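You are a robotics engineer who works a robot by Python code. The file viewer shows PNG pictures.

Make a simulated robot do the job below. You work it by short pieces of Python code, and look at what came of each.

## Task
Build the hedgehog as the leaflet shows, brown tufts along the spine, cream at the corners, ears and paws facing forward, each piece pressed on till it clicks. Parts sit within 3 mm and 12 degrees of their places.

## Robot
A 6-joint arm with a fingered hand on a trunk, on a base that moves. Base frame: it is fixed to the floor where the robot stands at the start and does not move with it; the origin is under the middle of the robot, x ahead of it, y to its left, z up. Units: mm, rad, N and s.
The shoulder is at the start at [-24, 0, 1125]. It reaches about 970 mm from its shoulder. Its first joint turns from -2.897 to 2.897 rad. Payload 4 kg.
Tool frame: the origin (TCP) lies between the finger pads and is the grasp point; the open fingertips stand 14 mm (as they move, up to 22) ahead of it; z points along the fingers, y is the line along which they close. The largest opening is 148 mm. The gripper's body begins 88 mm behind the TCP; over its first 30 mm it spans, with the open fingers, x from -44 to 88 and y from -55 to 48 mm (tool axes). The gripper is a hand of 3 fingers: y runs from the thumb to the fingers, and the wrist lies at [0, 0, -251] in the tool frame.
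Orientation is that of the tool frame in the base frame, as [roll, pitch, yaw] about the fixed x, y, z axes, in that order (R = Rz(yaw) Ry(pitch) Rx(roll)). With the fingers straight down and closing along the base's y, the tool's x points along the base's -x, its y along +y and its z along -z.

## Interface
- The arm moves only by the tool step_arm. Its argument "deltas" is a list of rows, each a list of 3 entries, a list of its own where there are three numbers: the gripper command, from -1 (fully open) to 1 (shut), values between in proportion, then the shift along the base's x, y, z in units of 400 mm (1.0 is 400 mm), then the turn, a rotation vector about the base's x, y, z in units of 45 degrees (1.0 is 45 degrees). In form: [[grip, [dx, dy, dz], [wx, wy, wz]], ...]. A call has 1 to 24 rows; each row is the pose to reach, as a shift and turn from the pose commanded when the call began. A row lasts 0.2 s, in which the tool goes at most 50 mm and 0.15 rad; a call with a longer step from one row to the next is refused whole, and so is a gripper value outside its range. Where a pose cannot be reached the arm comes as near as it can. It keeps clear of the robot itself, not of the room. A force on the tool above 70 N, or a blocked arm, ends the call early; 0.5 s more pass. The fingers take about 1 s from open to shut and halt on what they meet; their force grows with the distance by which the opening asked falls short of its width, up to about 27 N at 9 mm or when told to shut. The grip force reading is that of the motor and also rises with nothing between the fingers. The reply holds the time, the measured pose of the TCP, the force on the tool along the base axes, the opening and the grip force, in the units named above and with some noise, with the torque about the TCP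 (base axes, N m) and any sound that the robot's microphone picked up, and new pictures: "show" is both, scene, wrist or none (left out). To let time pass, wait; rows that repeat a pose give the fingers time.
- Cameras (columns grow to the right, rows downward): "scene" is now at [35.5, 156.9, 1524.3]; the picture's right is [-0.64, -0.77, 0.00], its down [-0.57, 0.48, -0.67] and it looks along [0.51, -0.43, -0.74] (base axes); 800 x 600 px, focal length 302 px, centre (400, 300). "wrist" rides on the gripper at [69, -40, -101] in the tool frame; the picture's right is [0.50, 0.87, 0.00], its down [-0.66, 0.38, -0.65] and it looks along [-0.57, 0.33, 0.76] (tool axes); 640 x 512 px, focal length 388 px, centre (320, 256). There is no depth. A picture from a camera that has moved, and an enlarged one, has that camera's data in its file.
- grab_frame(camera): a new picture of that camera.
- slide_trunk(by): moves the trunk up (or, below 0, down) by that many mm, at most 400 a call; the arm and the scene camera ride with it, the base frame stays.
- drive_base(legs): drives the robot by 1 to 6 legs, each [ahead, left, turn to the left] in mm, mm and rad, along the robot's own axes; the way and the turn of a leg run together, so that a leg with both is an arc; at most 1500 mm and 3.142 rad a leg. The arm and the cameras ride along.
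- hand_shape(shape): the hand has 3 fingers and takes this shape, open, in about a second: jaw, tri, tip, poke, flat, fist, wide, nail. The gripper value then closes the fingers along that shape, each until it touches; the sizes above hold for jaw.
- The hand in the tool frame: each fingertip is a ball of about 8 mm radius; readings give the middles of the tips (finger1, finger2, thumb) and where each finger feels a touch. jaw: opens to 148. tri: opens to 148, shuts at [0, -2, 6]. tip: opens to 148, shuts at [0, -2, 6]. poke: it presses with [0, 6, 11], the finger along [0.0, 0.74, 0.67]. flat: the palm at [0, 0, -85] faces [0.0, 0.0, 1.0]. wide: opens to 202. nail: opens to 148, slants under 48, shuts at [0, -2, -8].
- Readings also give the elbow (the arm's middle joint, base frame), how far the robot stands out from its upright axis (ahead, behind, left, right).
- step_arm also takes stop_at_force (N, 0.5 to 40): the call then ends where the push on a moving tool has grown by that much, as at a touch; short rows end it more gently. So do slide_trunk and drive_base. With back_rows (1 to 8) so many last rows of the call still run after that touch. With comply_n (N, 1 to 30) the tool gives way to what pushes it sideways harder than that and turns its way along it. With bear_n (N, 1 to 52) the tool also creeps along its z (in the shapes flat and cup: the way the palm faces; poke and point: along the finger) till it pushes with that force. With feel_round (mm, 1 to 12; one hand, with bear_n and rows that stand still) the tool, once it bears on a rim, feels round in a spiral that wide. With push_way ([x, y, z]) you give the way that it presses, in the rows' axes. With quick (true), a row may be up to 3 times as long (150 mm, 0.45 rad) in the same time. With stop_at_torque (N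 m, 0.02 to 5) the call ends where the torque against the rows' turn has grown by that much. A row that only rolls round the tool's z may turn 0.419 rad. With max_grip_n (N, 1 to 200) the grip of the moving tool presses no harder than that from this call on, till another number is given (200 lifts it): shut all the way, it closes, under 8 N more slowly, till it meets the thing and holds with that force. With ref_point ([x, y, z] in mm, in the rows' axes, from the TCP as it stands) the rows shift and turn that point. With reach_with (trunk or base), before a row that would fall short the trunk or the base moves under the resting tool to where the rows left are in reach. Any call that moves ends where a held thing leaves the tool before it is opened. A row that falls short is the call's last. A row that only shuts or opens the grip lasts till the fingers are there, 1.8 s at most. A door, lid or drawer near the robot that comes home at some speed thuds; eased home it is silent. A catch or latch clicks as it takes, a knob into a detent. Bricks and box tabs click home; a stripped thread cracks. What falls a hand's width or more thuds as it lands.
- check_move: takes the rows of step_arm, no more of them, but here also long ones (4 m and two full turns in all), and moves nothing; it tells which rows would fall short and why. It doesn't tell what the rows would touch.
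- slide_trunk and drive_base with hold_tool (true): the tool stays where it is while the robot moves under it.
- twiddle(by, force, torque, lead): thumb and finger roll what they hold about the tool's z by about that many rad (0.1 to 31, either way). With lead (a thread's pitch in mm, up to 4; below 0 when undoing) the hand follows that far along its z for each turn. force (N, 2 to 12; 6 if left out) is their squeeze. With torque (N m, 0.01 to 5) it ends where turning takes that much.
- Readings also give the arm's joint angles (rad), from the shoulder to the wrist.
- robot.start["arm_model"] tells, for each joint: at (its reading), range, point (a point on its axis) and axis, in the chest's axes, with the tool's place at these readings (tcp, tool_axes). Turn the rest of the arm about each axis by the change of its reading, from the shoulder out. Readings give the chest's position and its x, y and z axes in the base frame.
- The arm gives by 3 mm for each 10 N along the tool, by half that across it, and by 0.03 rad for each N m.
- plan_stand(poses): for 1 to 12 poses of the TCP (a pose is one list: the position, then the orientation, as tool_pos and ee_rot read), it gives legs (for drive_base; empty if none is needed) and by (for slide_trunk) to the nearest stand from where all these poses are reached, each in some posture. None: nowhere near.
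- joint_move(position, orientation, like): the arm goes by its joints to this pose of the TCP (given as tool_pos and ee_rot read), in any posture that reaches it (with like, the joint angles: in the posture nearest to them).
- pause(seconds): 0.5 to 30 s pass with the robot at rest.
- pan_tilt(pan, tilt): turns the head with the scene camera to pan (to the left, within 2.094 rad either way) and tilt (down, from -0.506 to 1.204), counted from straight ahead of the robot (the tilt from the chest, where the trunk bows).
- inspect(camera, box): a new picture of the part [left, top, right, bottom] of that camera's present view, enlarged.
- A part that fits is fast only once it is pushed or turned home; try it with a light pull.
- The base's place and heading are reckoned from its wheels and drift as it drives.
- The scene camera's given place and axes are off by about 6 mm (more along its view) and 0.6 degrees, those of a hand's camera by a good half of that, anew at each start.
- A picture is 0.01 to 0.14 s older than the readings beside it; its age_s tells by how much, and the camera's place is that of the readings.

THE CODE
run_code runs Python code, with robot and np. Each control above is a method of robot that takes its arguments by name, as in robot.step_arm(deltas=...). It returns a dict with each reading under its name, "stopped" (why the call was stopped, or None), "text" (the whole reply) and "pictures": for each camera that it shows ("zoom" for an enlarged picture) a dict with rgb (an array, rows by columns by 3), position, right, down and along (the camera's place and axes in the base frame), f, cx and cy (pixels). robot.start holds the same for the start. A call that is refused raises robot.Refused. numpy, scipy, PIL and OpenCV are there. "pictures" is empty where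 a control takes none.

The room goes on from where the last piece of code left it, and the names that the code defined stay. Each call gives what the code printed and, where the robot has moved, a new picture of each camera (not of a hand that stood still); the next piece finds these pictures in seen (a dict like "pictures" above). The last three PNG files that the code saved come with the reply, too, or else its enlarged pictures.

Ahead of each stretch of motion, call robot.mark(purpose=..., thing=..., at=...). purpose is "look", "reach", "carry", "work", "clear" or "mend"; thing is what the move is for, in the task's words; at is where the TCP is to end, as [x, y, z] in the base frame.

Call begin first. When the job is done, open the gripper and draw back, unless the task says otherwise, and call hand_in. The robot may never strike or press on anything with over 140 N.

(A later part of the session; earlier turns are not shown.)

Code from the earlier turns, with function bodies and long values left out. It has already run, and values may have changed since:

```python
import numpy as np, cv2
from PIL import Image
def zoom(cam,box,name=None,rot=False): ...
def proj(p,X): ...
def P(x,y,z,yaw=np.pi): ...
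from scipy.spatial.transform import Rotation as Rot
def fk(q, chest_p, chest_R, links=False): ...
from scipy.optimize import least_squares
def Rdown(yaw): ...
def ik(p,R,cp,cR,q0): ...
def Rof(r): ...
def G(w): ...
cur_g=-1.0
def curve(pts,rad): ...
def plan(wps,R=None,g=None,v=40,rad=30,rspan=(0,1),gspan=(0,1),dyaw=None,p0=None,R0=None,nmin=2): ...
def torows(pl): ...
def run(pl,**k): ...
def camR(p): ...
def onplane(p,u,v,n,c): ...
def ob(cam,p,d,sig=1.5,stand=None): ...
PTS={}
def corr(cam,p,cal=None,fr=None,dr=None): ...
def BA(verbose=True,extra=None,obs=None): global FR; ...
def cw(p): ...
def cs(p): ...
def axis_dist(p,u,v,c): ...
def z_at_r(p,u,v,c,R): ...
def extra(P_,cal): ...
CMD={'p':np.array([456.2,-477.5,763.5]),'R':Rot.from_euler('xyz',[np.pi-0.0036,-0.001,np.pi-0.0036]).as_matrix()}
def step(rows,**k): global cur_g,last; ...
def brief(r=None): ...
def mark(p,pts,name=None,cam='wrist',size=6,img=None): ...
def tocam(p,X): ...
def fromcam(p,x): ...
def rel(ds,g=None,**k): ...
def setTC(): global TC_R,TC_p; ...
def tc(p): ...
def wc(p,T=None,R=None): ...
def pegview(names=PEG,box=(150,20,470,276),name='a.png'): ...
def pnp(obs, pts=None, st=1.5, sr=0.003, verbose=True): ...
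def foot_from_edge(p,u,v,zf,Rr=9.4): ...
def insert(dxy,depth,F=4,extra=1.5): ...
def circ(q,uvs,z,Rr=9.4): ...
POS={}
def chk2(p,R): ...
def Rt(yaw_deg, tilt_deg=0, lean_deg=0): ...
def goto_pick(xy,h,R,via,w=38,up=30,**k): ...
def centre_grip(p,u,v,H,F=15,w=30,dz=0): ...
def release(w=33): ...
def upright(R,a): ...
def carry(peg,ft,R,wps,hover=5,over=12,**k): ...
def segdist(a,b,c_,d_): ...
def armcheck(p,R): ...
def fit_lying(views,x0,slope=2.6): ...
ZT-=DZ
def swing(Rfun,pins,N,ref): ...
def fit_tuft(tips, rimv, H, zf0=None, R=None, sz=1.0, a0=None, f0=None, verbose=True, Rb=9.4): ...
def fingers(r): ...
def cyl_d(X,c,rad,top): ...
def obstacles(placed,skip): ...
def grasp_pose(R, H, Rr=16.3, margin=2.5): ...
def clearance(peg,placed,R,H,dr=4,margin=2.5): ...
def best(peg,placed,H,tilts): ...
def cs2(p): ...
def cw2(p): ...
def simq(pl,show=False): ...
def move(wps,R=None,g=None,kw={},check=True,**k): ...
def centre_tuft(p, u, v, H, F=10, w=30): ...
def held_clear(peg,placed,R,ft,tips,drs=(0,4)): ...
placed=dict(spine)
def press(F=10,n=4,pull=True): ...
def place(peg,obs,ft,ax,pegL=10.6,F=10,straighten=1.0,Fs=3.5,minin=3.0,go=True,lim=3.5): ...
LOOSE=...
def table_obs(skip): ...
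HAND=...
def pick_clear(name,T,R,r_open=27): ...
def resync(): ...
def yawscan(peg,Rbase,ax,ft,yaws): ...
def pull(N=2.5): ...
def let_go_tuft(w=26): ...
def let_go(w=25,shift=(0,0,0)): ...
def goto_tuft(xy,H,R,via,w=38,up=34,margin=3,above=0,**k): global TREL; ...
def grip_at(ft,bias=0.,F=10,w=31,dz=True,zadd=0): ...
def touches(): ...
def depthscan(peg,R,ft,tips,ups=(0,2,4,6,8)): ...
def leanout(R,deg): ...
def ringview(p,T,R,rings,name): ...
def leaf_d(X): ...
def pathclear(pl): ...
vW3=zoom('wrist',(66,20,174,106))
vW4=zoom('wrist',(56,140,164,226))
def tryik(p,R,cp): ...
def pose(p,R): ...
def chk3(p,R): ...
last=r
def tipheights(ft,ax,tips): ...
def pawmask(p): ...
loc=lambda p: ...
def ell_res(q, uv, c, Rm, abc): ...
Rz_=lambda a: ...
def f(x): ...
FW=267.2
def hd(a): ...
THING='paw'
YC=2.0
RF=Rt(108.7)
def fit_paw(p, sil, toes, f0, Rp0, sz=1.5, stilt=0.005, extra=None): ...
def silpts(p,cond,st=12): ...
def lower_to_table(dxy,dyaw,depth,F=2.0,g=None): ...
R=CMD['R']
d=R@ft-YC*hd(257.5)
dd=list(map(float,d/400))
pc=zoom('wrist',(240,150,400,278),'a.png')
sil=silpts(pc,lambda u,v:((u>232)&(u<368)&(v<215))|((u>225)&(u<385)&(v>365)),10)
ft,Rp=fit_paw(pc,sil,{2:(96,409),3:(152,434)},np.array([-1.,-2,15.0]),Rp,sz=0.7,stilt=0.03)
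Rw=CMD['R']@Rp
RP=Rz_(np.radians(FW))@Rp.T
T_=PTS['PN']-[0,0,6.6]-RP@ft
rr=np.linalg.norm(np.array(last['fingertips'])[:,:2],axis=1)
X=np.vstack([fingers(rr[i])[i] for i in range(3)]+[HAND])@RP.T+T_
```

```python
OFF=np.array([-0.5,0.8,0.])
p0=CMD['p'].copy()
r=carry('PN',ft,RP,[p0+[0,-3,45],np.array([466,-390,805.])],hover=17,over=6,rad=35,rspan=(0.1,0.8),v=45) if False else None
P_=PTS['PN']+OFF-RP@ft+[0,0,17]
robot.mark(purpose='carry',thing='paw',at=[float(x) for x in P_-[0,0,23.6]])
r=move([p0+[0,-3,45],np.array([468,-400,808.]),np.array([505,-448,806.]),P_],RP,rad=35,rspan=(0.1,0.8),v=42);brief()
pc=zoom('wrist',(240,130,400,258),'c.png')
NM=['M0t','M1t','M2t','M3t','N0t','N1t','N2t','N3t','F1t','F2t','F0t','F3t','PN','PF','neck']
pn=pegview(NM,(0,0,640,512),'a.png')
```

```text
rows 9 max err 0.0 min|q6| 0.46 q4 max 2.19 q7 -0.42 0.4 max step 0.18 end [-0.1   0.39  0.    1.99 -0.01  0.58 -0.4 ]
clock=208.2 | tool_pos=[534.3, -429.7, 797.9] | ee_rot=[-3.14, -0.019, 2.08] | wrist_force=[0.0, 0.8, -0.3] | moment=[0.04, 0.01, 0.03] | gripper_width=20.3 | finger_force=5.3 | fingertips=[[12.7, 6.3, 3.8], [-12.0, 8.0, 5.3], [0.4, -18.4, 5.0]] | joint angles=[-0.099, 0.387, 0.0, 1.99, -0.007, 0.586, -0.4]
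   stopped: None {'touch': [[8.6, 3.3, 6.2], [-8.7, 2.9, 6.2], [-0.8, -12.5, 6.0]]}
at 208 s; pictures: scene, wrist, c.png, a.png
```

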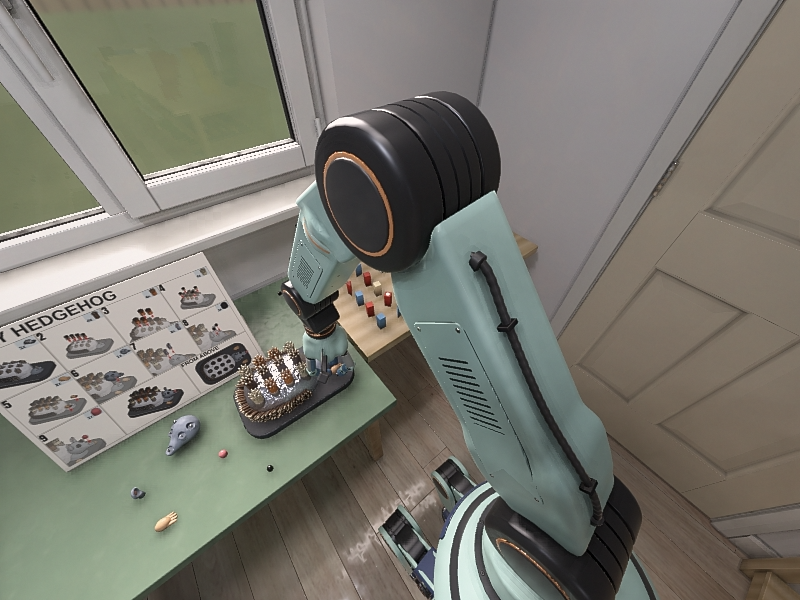

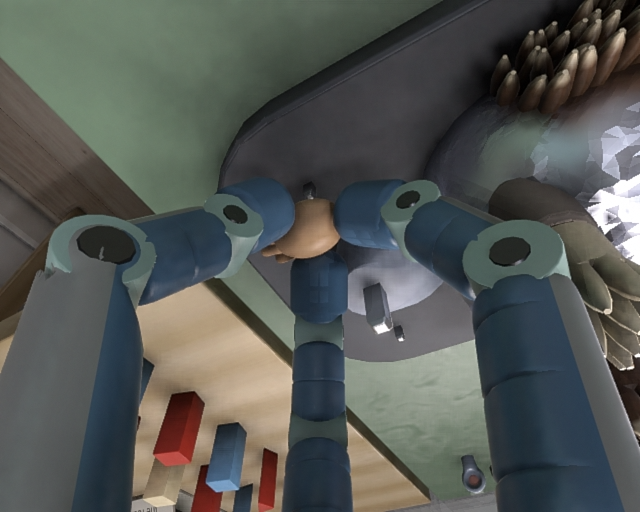

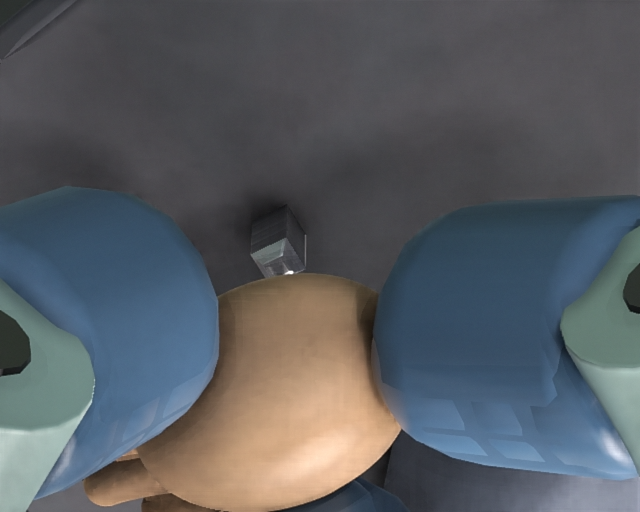

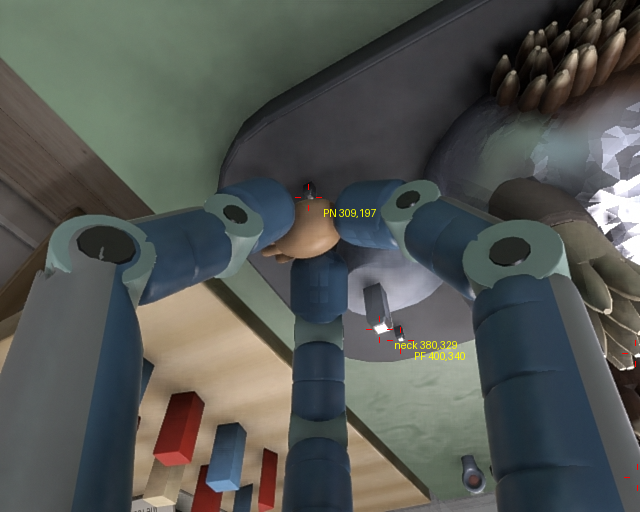

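```python
pa=zoom('wrist',(262,170,370,256),'a.png')
pb=zoom('wrist',(335,275,443,361),'b.png')
pc=zoom('wrist',(240,150,400,278),'c.png')
vE2=zoom('wrist',(420,426,528,512))
```

```text
at 208 s; pictures: a.png, b.png, c.png
```

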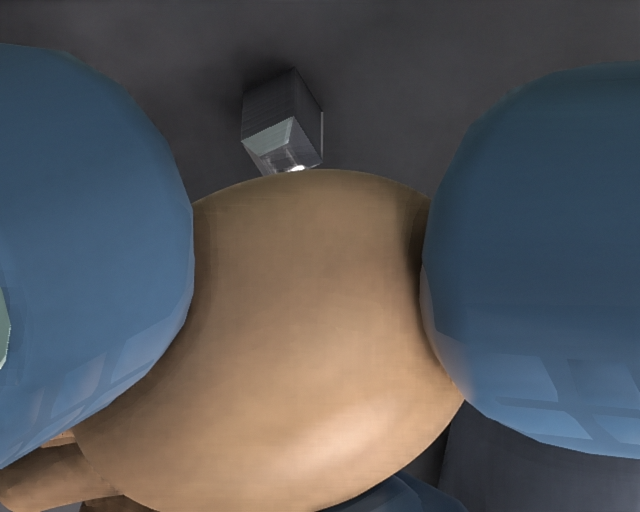

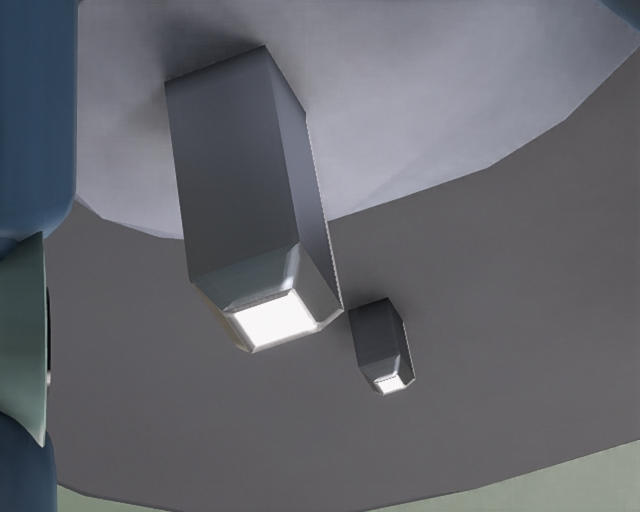

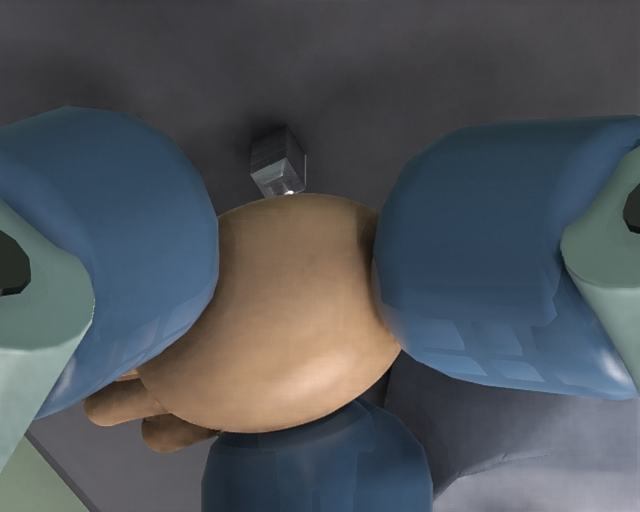

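```python
sil=silpts(pc,lambda u,v:((u>232)&(u<368)&(v<215))|((u>230)&(u<385)&(v>365)),10)
ft,Rp=fit_paw(pc,sil,{2:(103,406),3:(158,433)},ft,Rp,sz=0.5,stilt=0.02)
obs=[(pa,{'PN':(286,166)}),(pb,{'neck':(274,319),'PF':(391,384)})]
T,R=pnp(obs,st=2.,sr=0.005);viewE2=(T,R)
Rw=R@Rp;print('heading',np.degrees(np.arctan2(Rw[1,0],Rw[0,0]))%360,'up',Rw[:,2],'to peg',PTS['PN']-(T+R@ft))
def sq_fit(q,c,base_uv,sh_uv):
    # corners (local signs) of a square peg: half width, base z, shoulder z, heading
    def f(x):
        out=[]
        for z,uvs in ((x[1],base_uv),(x[2],sh_uv)):
            for sg,uv in uvs: out+=list(proj(q,np.r_[c[:2],z]+Rz_(x[3])@[sg[0]*x[0],sg[1]*x[0],0])-uv)
        return out
    s=least_squares(f,[3,c[2]-10,c[2]-2,np.radians(FW)]);print(s.x[:3],np.degrees(s.x[3]),s.fun.round(1))
sq_fit(wc(pb,T,R),PTS['neck'],[((1,-1),(165,83)),((-1,-1),(264,45)),((-1,1),(306,113))],[((1,-1),(190,282)),((-1,-1),(300,243)),((-1,1),(343,309))])
sq_fit(wc(pa,T,R),PTS['PN'],[((1,-1),(244,93)),((-1,-1),(294,68)),((-1,1),(323,111))],[((1,-1),(241,141)),((-1,-1),(293,117)),((-1,1),(322,162))])
```

```text
foot [-1.39 -3.11 15.18] exp [-2.38 -3.23 15.53] rot deg [ 0.54 -0.52  0.47] rms 0.36
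pnp dT [-1.02 -0.23  0.91] dR [ 2.86 -0.47 -1.14] res px [ 0.24 -0.26 -0.45  0.4   0.24 -0.18]
heading 267.59891669027934 up [-0.01  0.01  1.  ] to peg [  1.39  -0.74 -18.26]
[  3.94 775.23 794.19] 268.5483994273898 [ 2.   0.6  0.8  0.3  1.5 -1.6  2.6 -0.7  0.1 -0.5  2.8  0.3]
[  1.95 757.34 763.87] 270.5476623448297 [ 4.5  1.2  2.7 -0.4  3.9 -0.5  5.   2.6  2.8 -0.5  4.9 -1.8]
at 208 s; pictures: none, as the robot has not moved
```

```python
def insert2(dd,ftw,dRv,pegL,F=8,Fs=3.5,minin=3.0,fast=8.0):
    # dd: socket mouth -> peg tip (world), ftw: TCP -> socket mouth (world), dRv: turn about the mouth
    dR=Rot.from_rotvec(dRv);base=(ftw-dR.as_matrix()@ftw)+np.array([dd[0],dd[1],0]);rv=np.array(dRv)/(np.pi/4)
    depth=-dd[2]+pegL;z0=last['tool_pos'][2]+base[2];tgt=CMD['p']+base;Rk=dR.as_matrix()@CMD['R']
    robot.mark(purpose='work',thing=THING,at=[float(x) for x in tgt-[0,0,depth]])
    g0=max(0.5,-dd[2]-1.5);n=max(2,int(np.ceil(g0/5)))
    zs=list(g0*np.arange(1,n+1)/n)+list(np.arange(g0+2.0,depth-0.5,2.4))+[depth+1.0]
    rows=[[cur_g,list(map(float,(base*min(1,(i+1)/1.7)-[0,0,z])/400)),list(map(float,rv*min(1,(i+1)/1.7)))] for i,z in enumerate(zs)]
    r=step(rows,stop_at_force=Fs);CMD['p'][:2]=tgt[:2];CMD['R']=Rk;brief()
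    went=z0-r['tool_pos'][2];print('went',round(went,1),'of',round(depth,1))
    heard=r.get('heard')
    if not heard and went<depth-minin: print('NOT IN');return None
    if not heard: heard=press(F)
    if heard: pull()
    return heard
obs=[(pa,{'PN':(283,166)}),(pb,{'neck':(273,319),'PF':(391,384)})]
T,R=pnp(obs,st=2.,sr=0.005);dd=PTS['PN']-(T+R@ft);print(dd)
dRv=Rot.from_matrix(Rz_(np.radians(FW+0.3))@(R@Rp).T).as_rotvec()*0.7;print(np.degrees(dRv))
h=insert2(dd,R@ft,dRv,8.3);print(h)
pc=zoom('wrist',(240,150,400,278),'c.png')
```

```text
pnp dT [-0.86 -0.13  0.79] dR [ 3.49 -0.54 -2.72] res px [ 0.38 -0.32 -0.54  0.49  0.17 -0.21]
[  1.23  -0.85 -18.14]
[ 0.24  0.38 -0.01]
clock=210.1 | tool_pos=[535.1, -430.4, 779.4] | ee_rot=[-3.137, -0.024, 2.078] | wrist_force=[-0.3, -0.9, 1.4] | moment=[-0.04, -0.01, -0.02] | gripper_width=21.6 | finger_force=5.2 | fingertips=[[12.7, 6.3, 3.8], [-12.6, 6.4, 4.8], [0.4, -18.4, 5.0]] | joint angles=[-0.096, 0.433, 0.0, 1.981, 0.005, 0.552, -0.414]
   stopped: stopped in row 7: the force on the tool changed by as much as was asked; the commanded pose now lies on the row's line, as far along as the tool got {'touch': [[7.4, 2.3, 5.1], [-8.7, 3.4, 5.1], [-0.1, -12.1, 5.0]], 'stopped in row 7': "the force on the tool changed by as much as was asked; the commanded pose now lies on the row's line, as far along as the tool got"}
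went 18.5 of 26.4
NOT IN
None
at 210 s; pictures: scene, wrist, c.png
```

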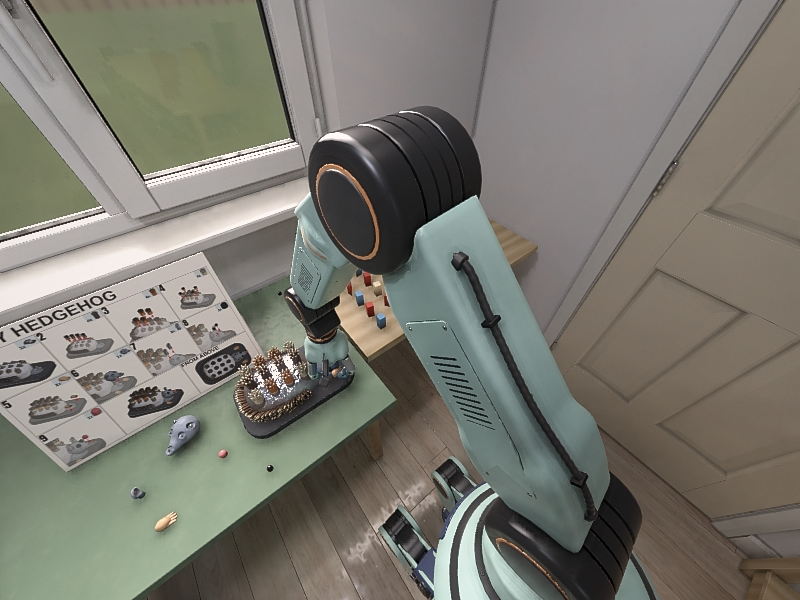

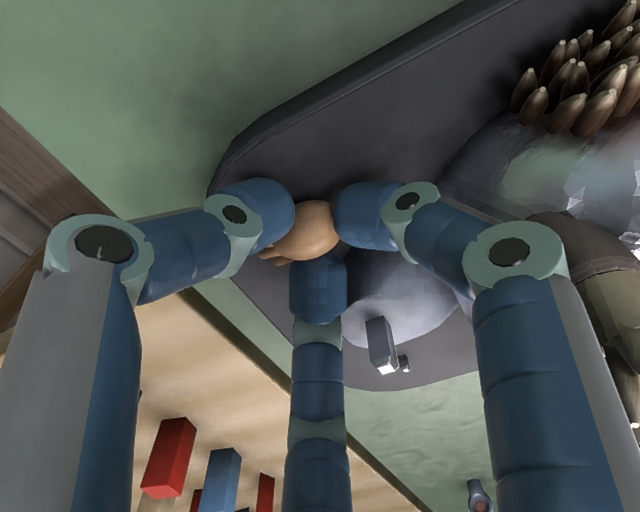

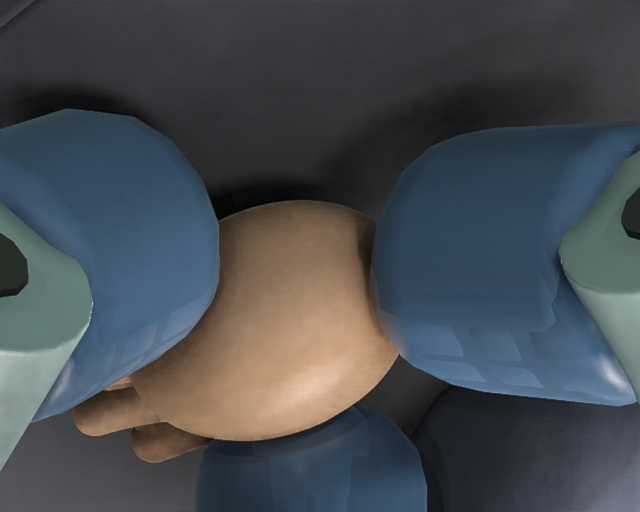

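```python
sil=silpts(pc,lambda u,v:((u>232)&(u<368)&(v<220))|((u>225)&(u<385)&(v>370)),10)
ft2,Rp2=fit_paw(pc,sil,{2:(92,416),3:(149,443)},ft,Rp,sz=0.5,stilt=0.02)
def cc(t):
    t=np.array(t)[:,:2];s=least_squares(lambda x:np.linalg.norm(t-x[:2],axis=1)-x[2],[0,0,9]);return s.x
for t,f_ in (([[6.6,4.6],[-8,3.1],[-1.3,-11.9]],(-2.2,-3.2)),([[6.9,3.5],[-8.8,2.6],[-1.2,-11.8]],(-2.38,-3.23)),([[8.6,3.3],[-8.7,2.9],[-.8,-12.5]],(-1.39,-3.11)),([[7.4,2.3],[-8.7,3.4],[-.1,-12.1]],ft2[:2])):
    c=cc(t);print(c,(Rp.T@np.r_[c[:2]-f_,0])[:2])
pb=pegview(NM,(335,300,443,386),'b.png')
```

```text
foot [-2.02 -3.33 14.51] exp [-1.39 -3.11 15.18] rot deg [ 0.61 -1.85 -1.33] rms 0.47
[-0.06 -2.35  9.63] [-2.26 -0.4 ]
[-0.64 -2.3   9.52] [-1.97 -0.12]
[ 0.08 -2.32 10.21] [-1.66 -0.1 ]
[-1.01 -2.47  9.67] [-1.31  0.2 ]
at 210 s; pictures: b.png
```

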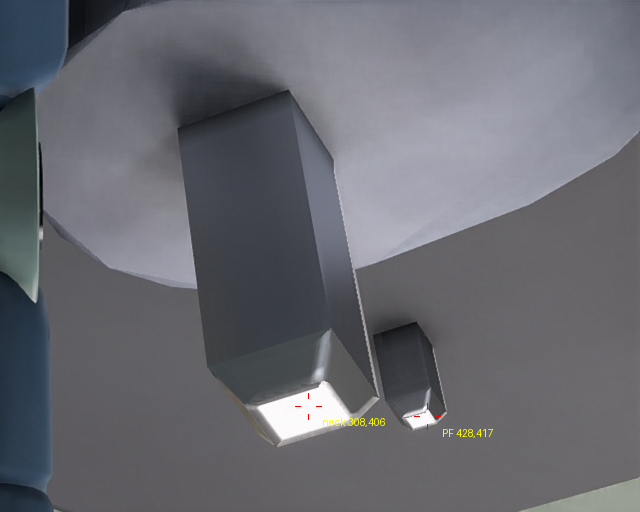

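```python
OFF=CMD['p']-(T+np.array([dd[0],dd[1],-18.5]))
T2,R2=pnp([(pb,{'neck':(303,413),'PF':(422,419)})],st=0.7,sr=0.003)
SOCK=np.array([-1.9,0,0])
ft,Rp=ft2,Rp2
fs=ft+Rp@SOCK
dd2=PTS['PN']-(T2+R2@fs);print(dd2)
dRv=Rot.from_matrix(Rz_(np.radians(FW+0.3))@(R2@Rp).T).as_rotvec()*0.6;print(np.degrees(dRv))
if np.linalg.norm(dd2[:2])<3:
    robot.mark(purpose='work',thing='paw',at=[float(x) for x in CMD['p']+[dd2[0],dd2[1],-8]])
    dR=Rot.from_rotvec(dRv);base=(R2@fs-dR.as_matrix()@R2@fs)+np.array([dd2[0],dd2[1],0]);rv=dRv/(np.pi/4)
    tgt=CMD['p']+base;Rk=dR.as_matrix()@CMD['R'];z0=last['tool_pos'][2]
    rows=[[cur_g,list(map(float,(base*k+[0,0,z])/400)),list(map(float,rv*k))] for k,z in ((.4,1.3),(1,1.3),(1,-0.7),(1,-3),(1,-5.5),(1,-8),(1,-9.5))]
    r=step(rows,stop_at_force=4.0);CMD['p'][:2]=tgt[:2];CMD['R']=Rk;brief();print('went',z0-r['tool_pos'][2])
pc=zoom('wrist',(240,150,400,278),'c.png')
```

```text
pnp dT [-0.17  0.82 -0.6 ] dR [-0.49 -1.55  0.79] res px [ 0.04 -0.71  0.18  0.67]
[-0.   -2.03  0.36]
[1.32 0.45 0.67]
clock=212.4 | tool_pos=[535.5, -432.4, 771.1] | ee_rot=[3.139, -0.044, 2.093] | wrist_force=[-0.6, -0.2, 0.4] | moment=[-0.02, 0.0, 0.04] | gripper_width=22.0 | finger_force=5.2 | fingertips=[[10.9, 6.4, 3.9], [-12.8, 6.4, 3.2], [0.4, -18.4, 5.0]] | joint angles=[-0.079, 0.45, 0.0, 1.981, 0.052, 0.538, -0.483]
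   stopped: stopped in row 7: the force on the tool changed by as much as was asked; the commanded pose now lies on the row's line, as far along as the tool got {'touch': [[6.4, 3.2, 6.4], [-8.8, 3.7, 5.2], [-1.4, -12.1, 5.8]], 'heard': 'snap', 'stopped in row 7': "the force on the tool changed by as much as was asked; the commanded pose now lies on the row's line, as far along as the tool got"}
went 8.299999999999955
at 212 s; pictures: scene, wrist, c.png
```

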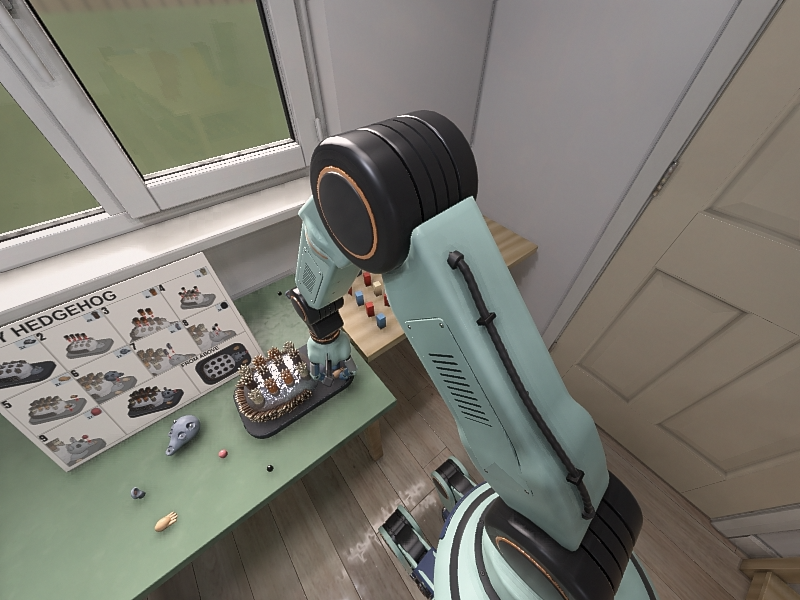

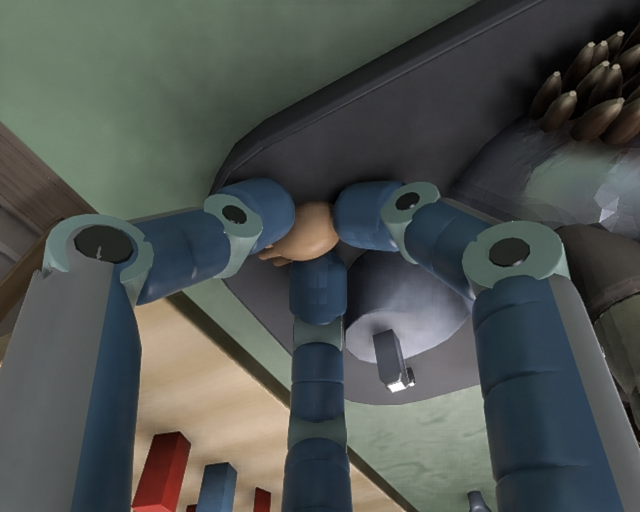

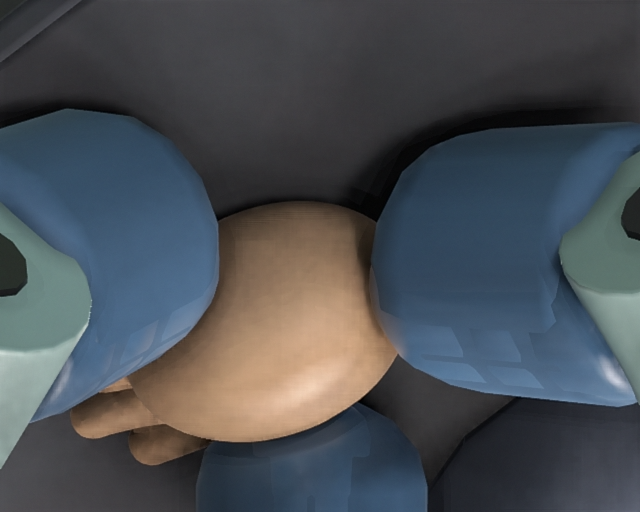

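```python
fz=pull()
assert fz<-0.9
LOOSE.pop('paw1')
let_go(28,(0.,-2.0,0.5))
pw=zoom('wrist',(220,130,420,290),'b.png')
OFF=np.array([0.,0.8,0.])
RF=Rt(1.2);T_=np.r_[POS['paw2'],ZT+15]-1.9*hd(271.2)+OFF
print(pick_clear('paw2',T_,RF,24))
robot.mark(purpose='reach',thing='paw',at=[float(x) for x in T_])
p0=CMD['p'].copy()
r=move([p0+[-2,-4,38],np.array([468,-420,825.]),np.array([462,-250,830.]),T_+[-2,-6,62],T_+[0,0,16]],RF,G(33),rad=28,rspan=(0.2,0.85),gspan=(0.2,0.6),v=48);brief()
pc=zoom('wrist',(240,120,400,248),'a.png')
```

```text
pull [-0.56, -0.66, -0.86] [0.2, -0.8, 0.1] [535.4, -433.0, 771.9] None 21.0 None
Traceback (most recent call last):
  File "code163", line 2, in <module>
    assert fz<-0.9
           ^^^^^^^
AssertionError
at 213 s; pictures: scene, wrist
```

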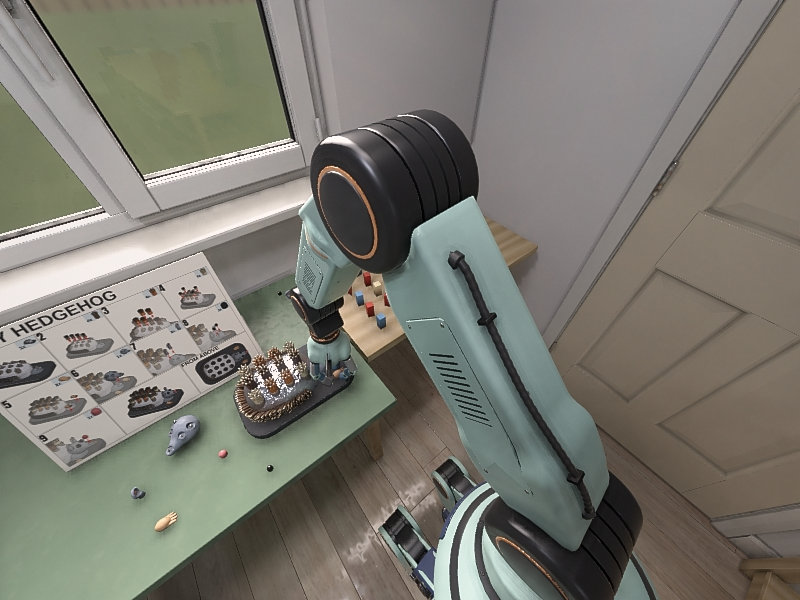

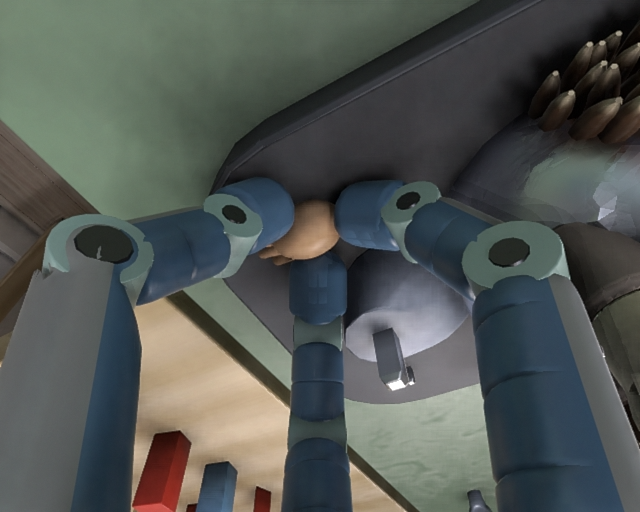

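```python
r=rel([[0,0,1.2],[0,0,1.2],[0,0,1.2]]);brief()
pc=zoom('wrist',(240,150,400,278),'c.png')
```

```text
clock=214.3 | tool_pos=[535.8, -432.8, 772.8] | ee_rot=[3.139, -0.044, 2.093] | wrist_force=[-0.1, -0.4, -1.3] | moment=[0.01, 0.01, 0.01] | gripper_width=20.0 | finger_force=2.5 | fingertips=[[12.2, 7.0, 5.5], [-13.1, 6.7, 5.7], [0.4, -18.4, 5.0]] | joint angles=[-0.079, 0.447, 0.0, 1.981, 0.051, 0.543, -0.483]
   stopped: None {'mean force': [-0.98, -0.81, -1.21], 'touch': [[6.7, 3.8, 7.6], [-9.3, 1.7, 6.9], [-1.0, -12.4, 7.5]]}
at 214 s; pictures: scene, wrist, c.png
```

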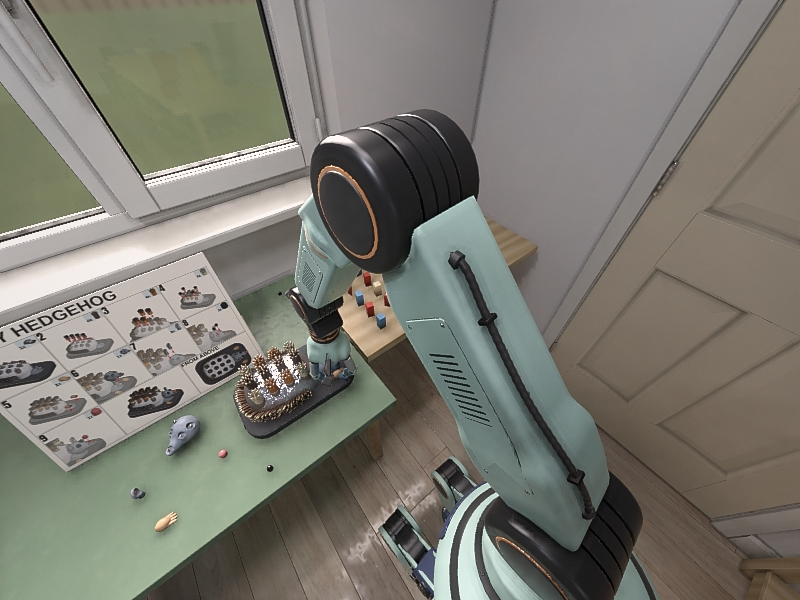

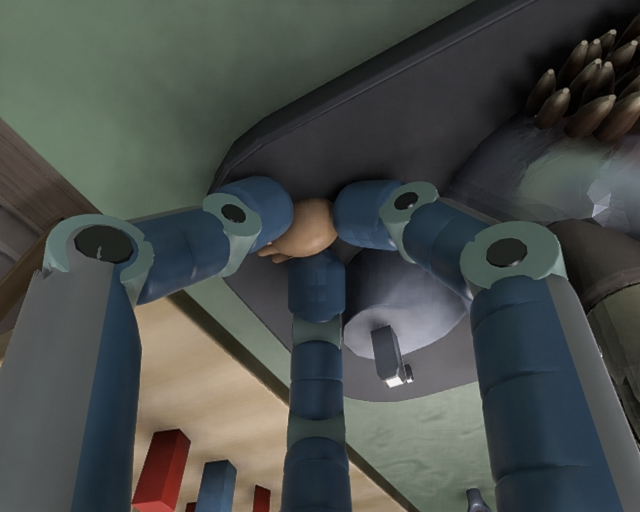

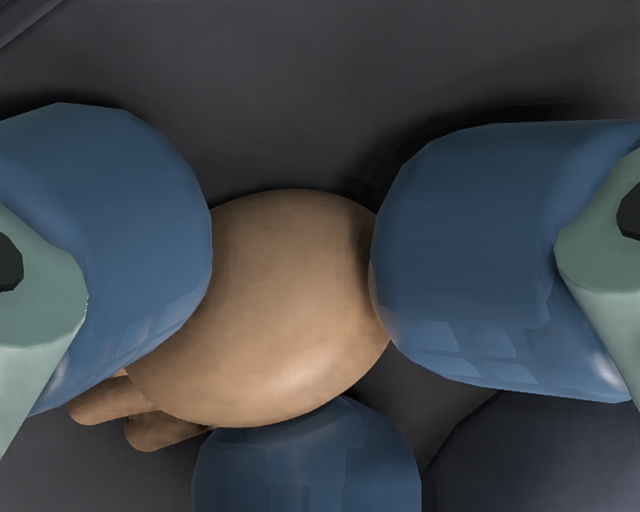

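```python
LOOSE.pop('paw1')
let_go(28,(0.,-2.0,0.5))
pw=zoom('wrist',(220,130,420,290),'b.png')
OFF=np.array([0.,0.8,0.])
RF=Rt(1.2);T_=np.r_[POS['paw2'],ZT+15]-1.9*hd(271.2)+OFF
print(pick_clear('paw2',T_,RF,24))
robot.mark(purpose='reach',thing='paw',at=[float(x) for x in T_])
p0=CMD['p'].copy()
r=move([p0+[-2,-4,38],np.array([468,-420,825.]),np.array([462,-250,830.]),T_+[-2,-6,62],T_+[0,0,16]],RF,G(33),rad=28,rspan=(0.2,0.85),gspan=(0.2,0.6),v=48);brief()
pc=zoom('wrist',(240,120,400,248),'a.png')
```

```text
clock=215.8 | tool_pos=[535.3, -434.4, 773.5] | ee_rot=[3.139, -0.044, 2.093] | wrist_force=[0.2, 0.1, -0.1] | moment=[-0.03, -0.03, 0.01] | gripper_width=27.6 | finger_force=0.0 | fingertips=[[18.9, 10.8, 6.0], [-18.5, 10.7, 5.8], [0.1, -22.7, 6.5]] | joint angles=[-0.075, 0.447, 0.0, 1.981, 0.052, 0.543, -0.487]
([(37.8, 'ear1'), (49.3, 'snout'), (81.1, 'head')], np.float64(0.4))
rows 31 max err 0.0 min|q6| 0.55 q4 max 2.18 q7 -0.5 2.5 max step 0.22 end [-0.84  0.8   0.    1.37 -0.19  0.85  2.5 ]
clock=222.8 | tool_pos=[490.5, -30.4, 767.4] | ee_rot=[3.138, 0.001, 0.022] | wrist_force=[0.6, 0.1, 0.1] | moment=[-0.01, 0.03, 0.01] | gripper_width=33.2 | finger_force=0.0 | fingertips=[[20.9, 12.6, 6.3], [-21.4, 12.4, 5.7], [-0.1, -24.1, 5.9]] | joint angles=[-0.836, 0.806, 0.0, 1.356, -0.188, 0.86, 2.505]
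at 223 s; pictures: scene, wrist, b.png, a.png
```

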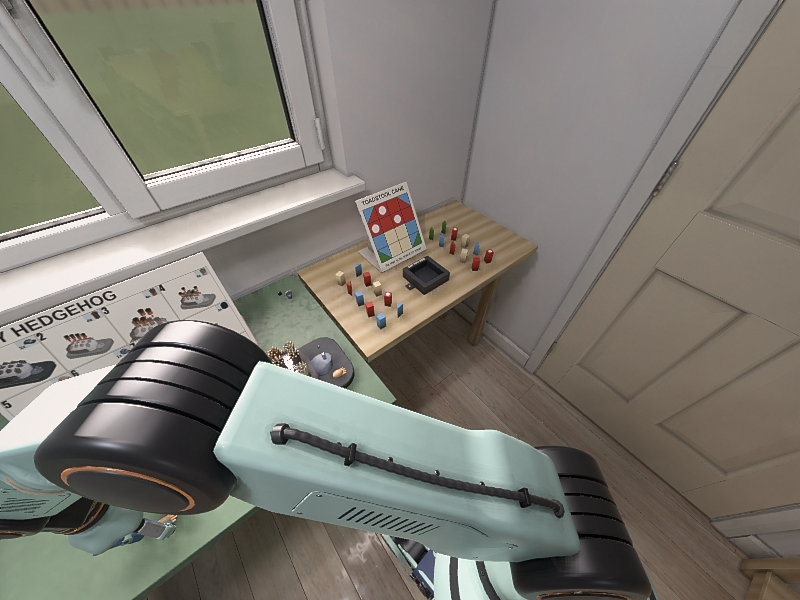

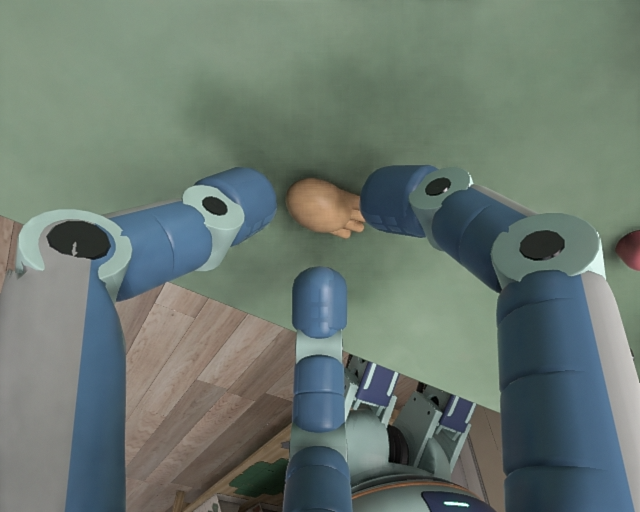

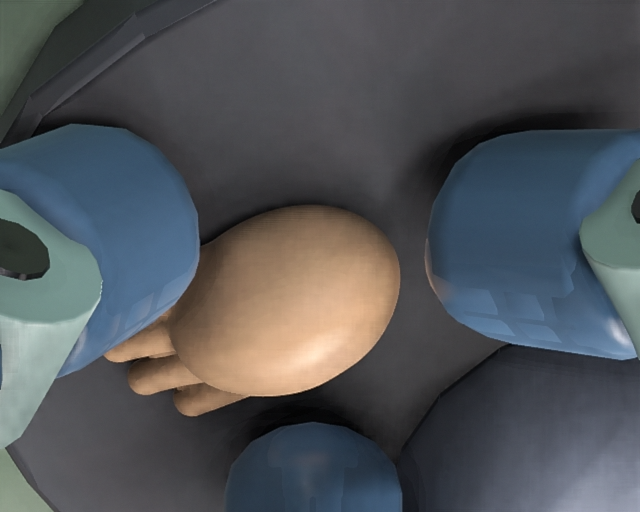

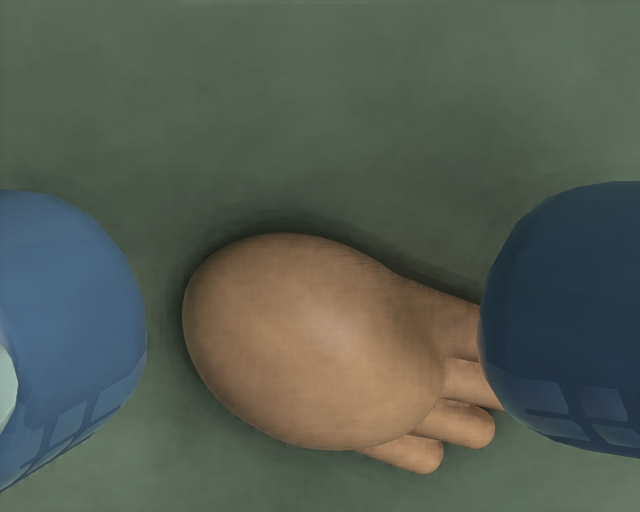

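```python
R=CMD['R'];f0=R.T@(np.r_[POS['paw2'],ZT]-(CMD['p']-OFF));Rp0=R.T@Rz_(np.radians(271.2))
ft,Rp=fit_paw(pc,silpts(pc,lambda u,v:u<345),{1:(478,429),0:(426,455)},f0,Rp0)
Rw=R@Rp;hdg=np.degrees(np.arctan2(Rw[1,0],Rw[0,0]))%360;d=R@(ft+Rp@SOCK);print(hdg,d)
assert np.linalg.norm(d[:2])<5
r=lower_to_table(d[:2],hdg-271.2,-d[2]-14.6)
pc=zoom('wrist',(240,150,400,278),'a.png')
```

```text
foot [-1.03  0.43 31.66] exp [ 0.   1.9 31. ] rot deg [-0.04 -0.01  1.63] rms 0.29
272.82822785690496 [ -1.12   1.44 -31.66]
clock=224.7 | tool_pos=[489.8, -28.6, 750.1] | ee_rot=[3.138, 0.0, 0.045] | wrist_force=[0.7, -0.1, 0.8] | moment=[-0.03, 0.0, 0.01] | gripper_width=34.0 | finger_force=0.0 | fingertips=[[20.9, 12.6, 6.3], [-21.4, 12.4, 5.7], [-0.1, -24.1, 5.9]] | joint angles=[-0.836, 0.838, 0.0, 1.349, -0.192, 0.838, 2.487]
   stopped: stopped in row 7: the force on the tool changed by as much as was asked; the commanded pose now lies on the row's line, as far along as the tool got {'stopped in row 7': "the force on the tool changed by as much as was asked; the commanded pose now lies on the row's line, as far along as the tool got"}
went 17.299999999999955 of 17.056674979235474
at 225 s; pictures: scene, wrist, a.png
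```

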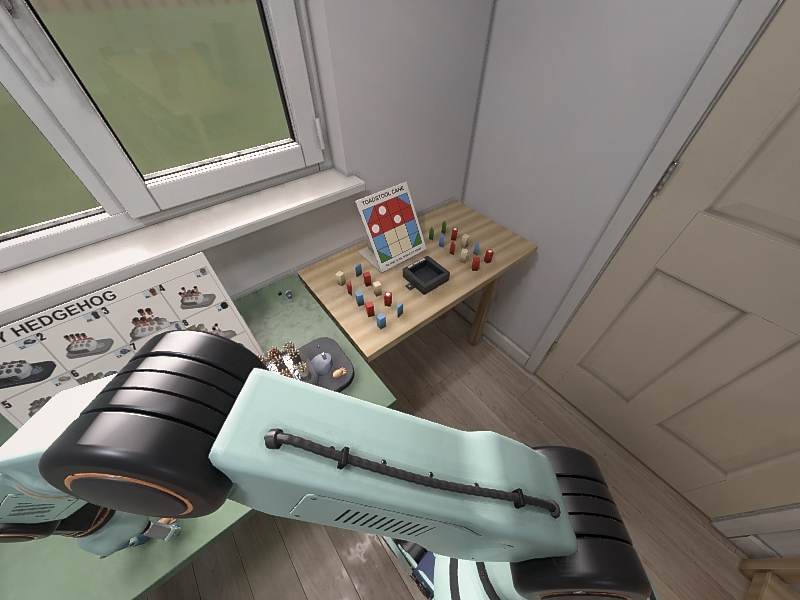

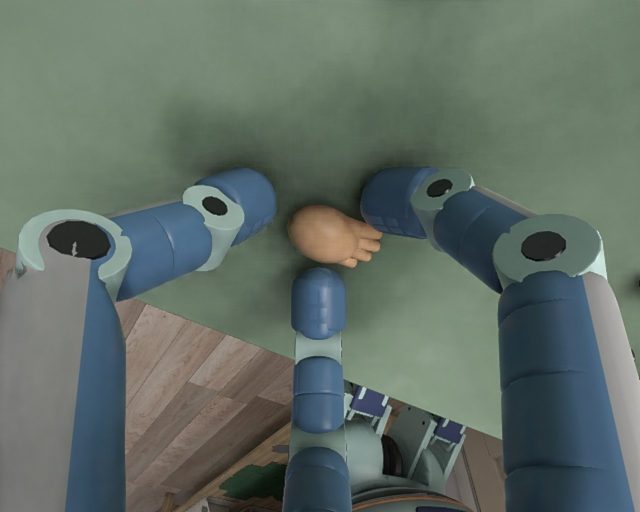

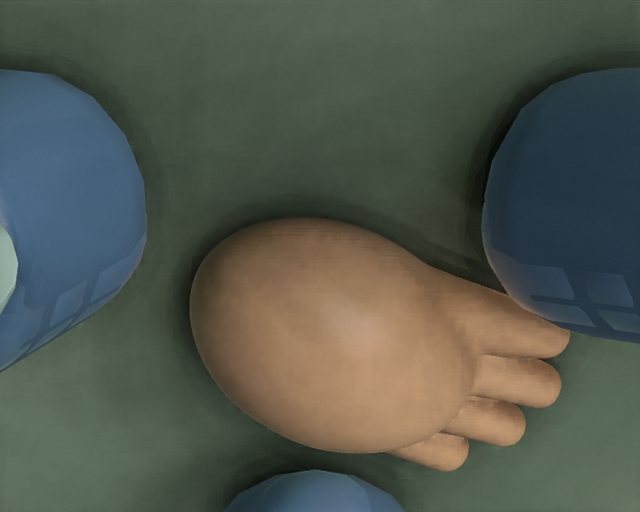

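```python
R=CMD['R']
ft,Rp=fit_paw(pc,silpts(pc,lambda u,v:u<375),{3:(552,339),2:(543,387),1:(507,426),0:(450,452)},np.array([0,1.9,14.8]),R.T@Rz_(np.radians(272.8)),sz=0.4)
d=R@(ft+Rp@SOCK);d[2]=0;print(d)
f_=lambda z:list(map(float,(d+[0,0,z])/400))
r=step([[G(28),f_(0),[0,0,0]],[G(24),f_(-0.3),[0,0,0]],[1.0,f_(-0.5),[0,0,0]]],max_grip_n=8);brief()
r=rel([[0,0,3],[0,0,8]],max_grip_n=5);brief()
pc=zoom('wrist',(240,150,400,278),'a.png')
```

```text
foot [-0.49  2.58 14.77] exp [ 0.   1.9 14.8] rot deg [ 0.03  0.23 -0.2 ] rms 0.69
[-0.45 -0.71  0.  ]
clock=226.2 | tool_pos=[489.9, -30.1, 750.5] | ee_rot=[3.138, 0.0, 0.045] | wrist_force=[0.0, 0.7, 0.6] | moment=[0.03, 0.0, 0.01] | gripper_width=23.4 | finger_force=7.8 | fingertips=[[12.7, 6.3, 4.2], [-13.8, 6.5, 3.9], [0.2, -17.1, 3.8]] | joint angles=[-0.836, 0.836, 0.0, 1.354, -0.192, 0.834, 2.487]
   stopped: None {'touch': [[8.6, 6.2, 6.4], [-8.0, 7.0, 6.8], [0.2, -11.0, 6.5]]}
clock=227.1 | tool_pos=[489.8, -29.4, 757.4] | ee_rot=[3.138, 0.0, 0.045] | wrist_force=[-0.3, 0.0, -0.2] | moment=[-0.02, 0.0, 0.01] | gripper_width=22.5 | finger_force=5.3 | fingertips=[[12.7, 6.3, 4.2], [-14.2, 8.3, 3.9], [0.7, -17.1, 5.4]] | joint angles=[-0.836, 0.824, 0.0, 1.356, -0.19, 0.845, 2.487]
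   stopped: None {'touch': [[7.2, 5.3, 6.8], [-7.8, 5.6, 5.9], [0.1, -11.2, 6.8]]}
at 227 s; pictures: scene, wrist, a.png
```

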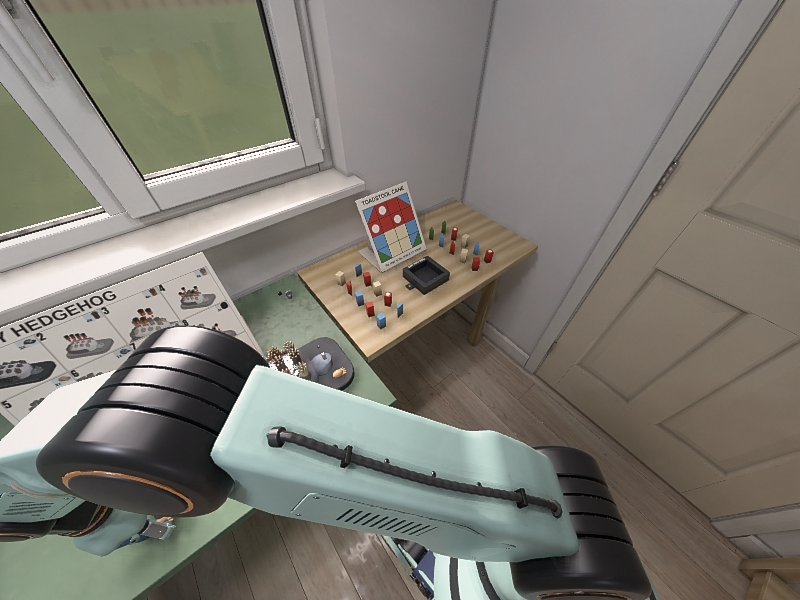

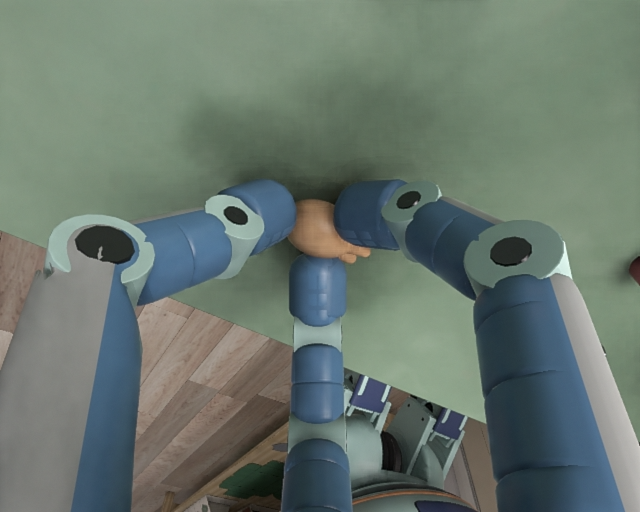

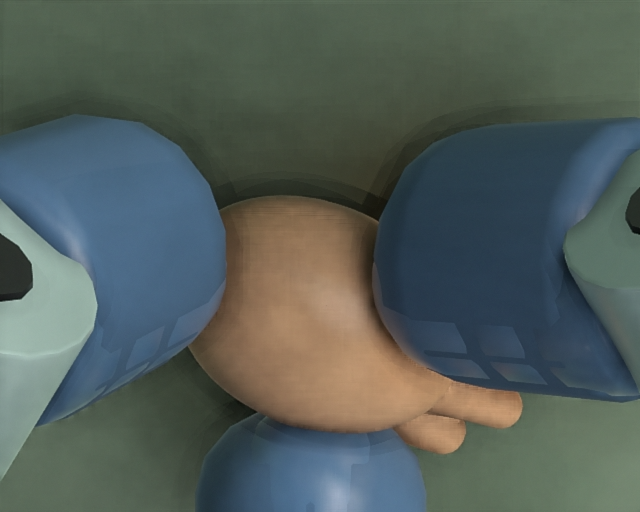

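```python
sil=silpts(pc,lambda u,v:((u>235)&(u<370)&(v<215))|((u>200)&(u<385)&(v>360)),10)
ft,Rp=fit_paw(pc,sil,{1:(505,409),0:(448,435)},np.array([0,1.5,15.0]),Rp,sz=0.7,stilt=0.03)
Rw=CMD['R']@Rp;print('heading',np.degrees(np.arctan2(Rw[1,0],Rw[0,0]))%360,'up',Rw[:,2])
RP=Rz_(np.radians(FW))@Rp.T;print(np.degrees(Rot.from_matrix(RP@CMD['R'].T).as_rotvec()))
fs=ft+Rp@SOCK
T_=PTS['PF']-[0,0,8.3]-RP@fs
rr=np.linalg.norm(np.array(last['fingertips'])[:,:2],axis=1)
HX=np.vstack([fingers(rr[i])[i] for i in range(3)]+[HAND])
X=HX@RP.T+T_
print(sorted((round(float(cyl_d(X,c_,rad,top).min())-9,1),n) for n,c_,rad,top in obstacles(placed,''))[:3])
def tuftclear(pl,HX):
    out=[]
    for g,d,r_ in pl:
        X=HX@(r_.as_matrix()@CMD['R']).T+CMD['p']-OFF+d
        out.append(int(min(cyl_d(X,c_,rad,top).min()-9 for n,c_,rad,top in obstacles(placed,''))))
    print('tufts',out)
P_=PTS['PF']+OFF-RP@fs+[0,0,17];p0=CMD['p'].copy()
wps=[p0+[-2,-8,50],np.array([468,-260,830.]),np.array([478,-445,830.]),np.array([600,-470,830.]),P_+[0,-4,22],P_]
pl=plan(wps,RP,p0=p0,R0=CMD['R'],rad=45,v=48);simq(pl);tuftclear(pl,HX);pathclear(pl);print([(p0+d).round(0).tolist() for g,d,_ in pl])
```

```text
foot [ 0.31  0.42 15.17] exp [ 0.   1.5 15. ] rot deg [-1.24 -3.19  3.98] rms 0.46
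heading 276.6192242976031 up [0.02 0.05 1.  ]
[ 2.96 -1.21 -9.38]
[(7.1, 'F3'), (11.8, 'F3'), (29.3, 'M3')]
rows 18 max err 0.0 min|q6| 0.53 q4 max 2.19 q7 1.62 2.48 max step 0.15 end [-0.05  0.55  0.    1.66  0.06  0.72  1.69]
tufts [185, 184, 175, 148, 110, 69, 37, 30, 25, 26, 49, 43, 29, 28, 28, 14, 8, 7]
leaflet [165, 173, 182, 190, 195, 200, 206, 210, 209, 207, 209, 204, 176, 152, 130, 108, 98, 95]
[[489.0, -32.0, 765.0], [488.0, -36.0, 781.0], [487.0, -49.0, 800.0], [484.0, -79.0, 812.0], [480.0, -119.0, 816.0], [476.0, -165.0, 820.0], [472.0, -212.0, 825.0], [470.0, -259.0, 829.0], [471.0, -306.0, 830.0], [473.0, -354.0, 830.0], [476.0, -401.0, 830.0], [495.0, -442.0, 830.0], [539.0, -457.0, 830.0], [578.0, -464.0, 830.0], [609.0, -461.0, 827.0], [626.0, -448.0, 818.0], [631.0, -442.0, 805.0], [632.0, -441.0, 798.0]]
at 227 s; pictures: none, as the robot has not moved
```

```python
robot.mark(purpose='carry',thing='paw',at=[float(x) for x in P_-[0,0,25]])
r=run(pl,max_grip_n=4);brief()
pc=zoom('wrist',(240,150,400,278),'c.png')
pn=pegview(NM,(0,0,640,512),'a.png')
```

```text
clock=231.3 | tool_pos=[632.0, -439.2, 797.8] | ee_rot=[-3.095, -0.019, -0.118] | wrist_force=[0.3, -1.2, -0.6] | moment=[0.0, -0.02, 0.0] | gripper_width=19.3 | finger_force=4.1 | fingertips=[[12.6, 7.2, 4.5], [-13.4, 7.2, 5.0], [0.5, -14.6, 3.7]] | joint angles=[-0.051, 0.553, 0.0, 1.649, 0.052, 0.724, 1.703]
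   stopped: None {'touch': [[8.2, 6.6, 7.7], [-7.3, 6.0, 9.2], [-0.8, -10.3, 8.6]]}
at 231 s; pictures: scene, wrist, c.png, a.png
```

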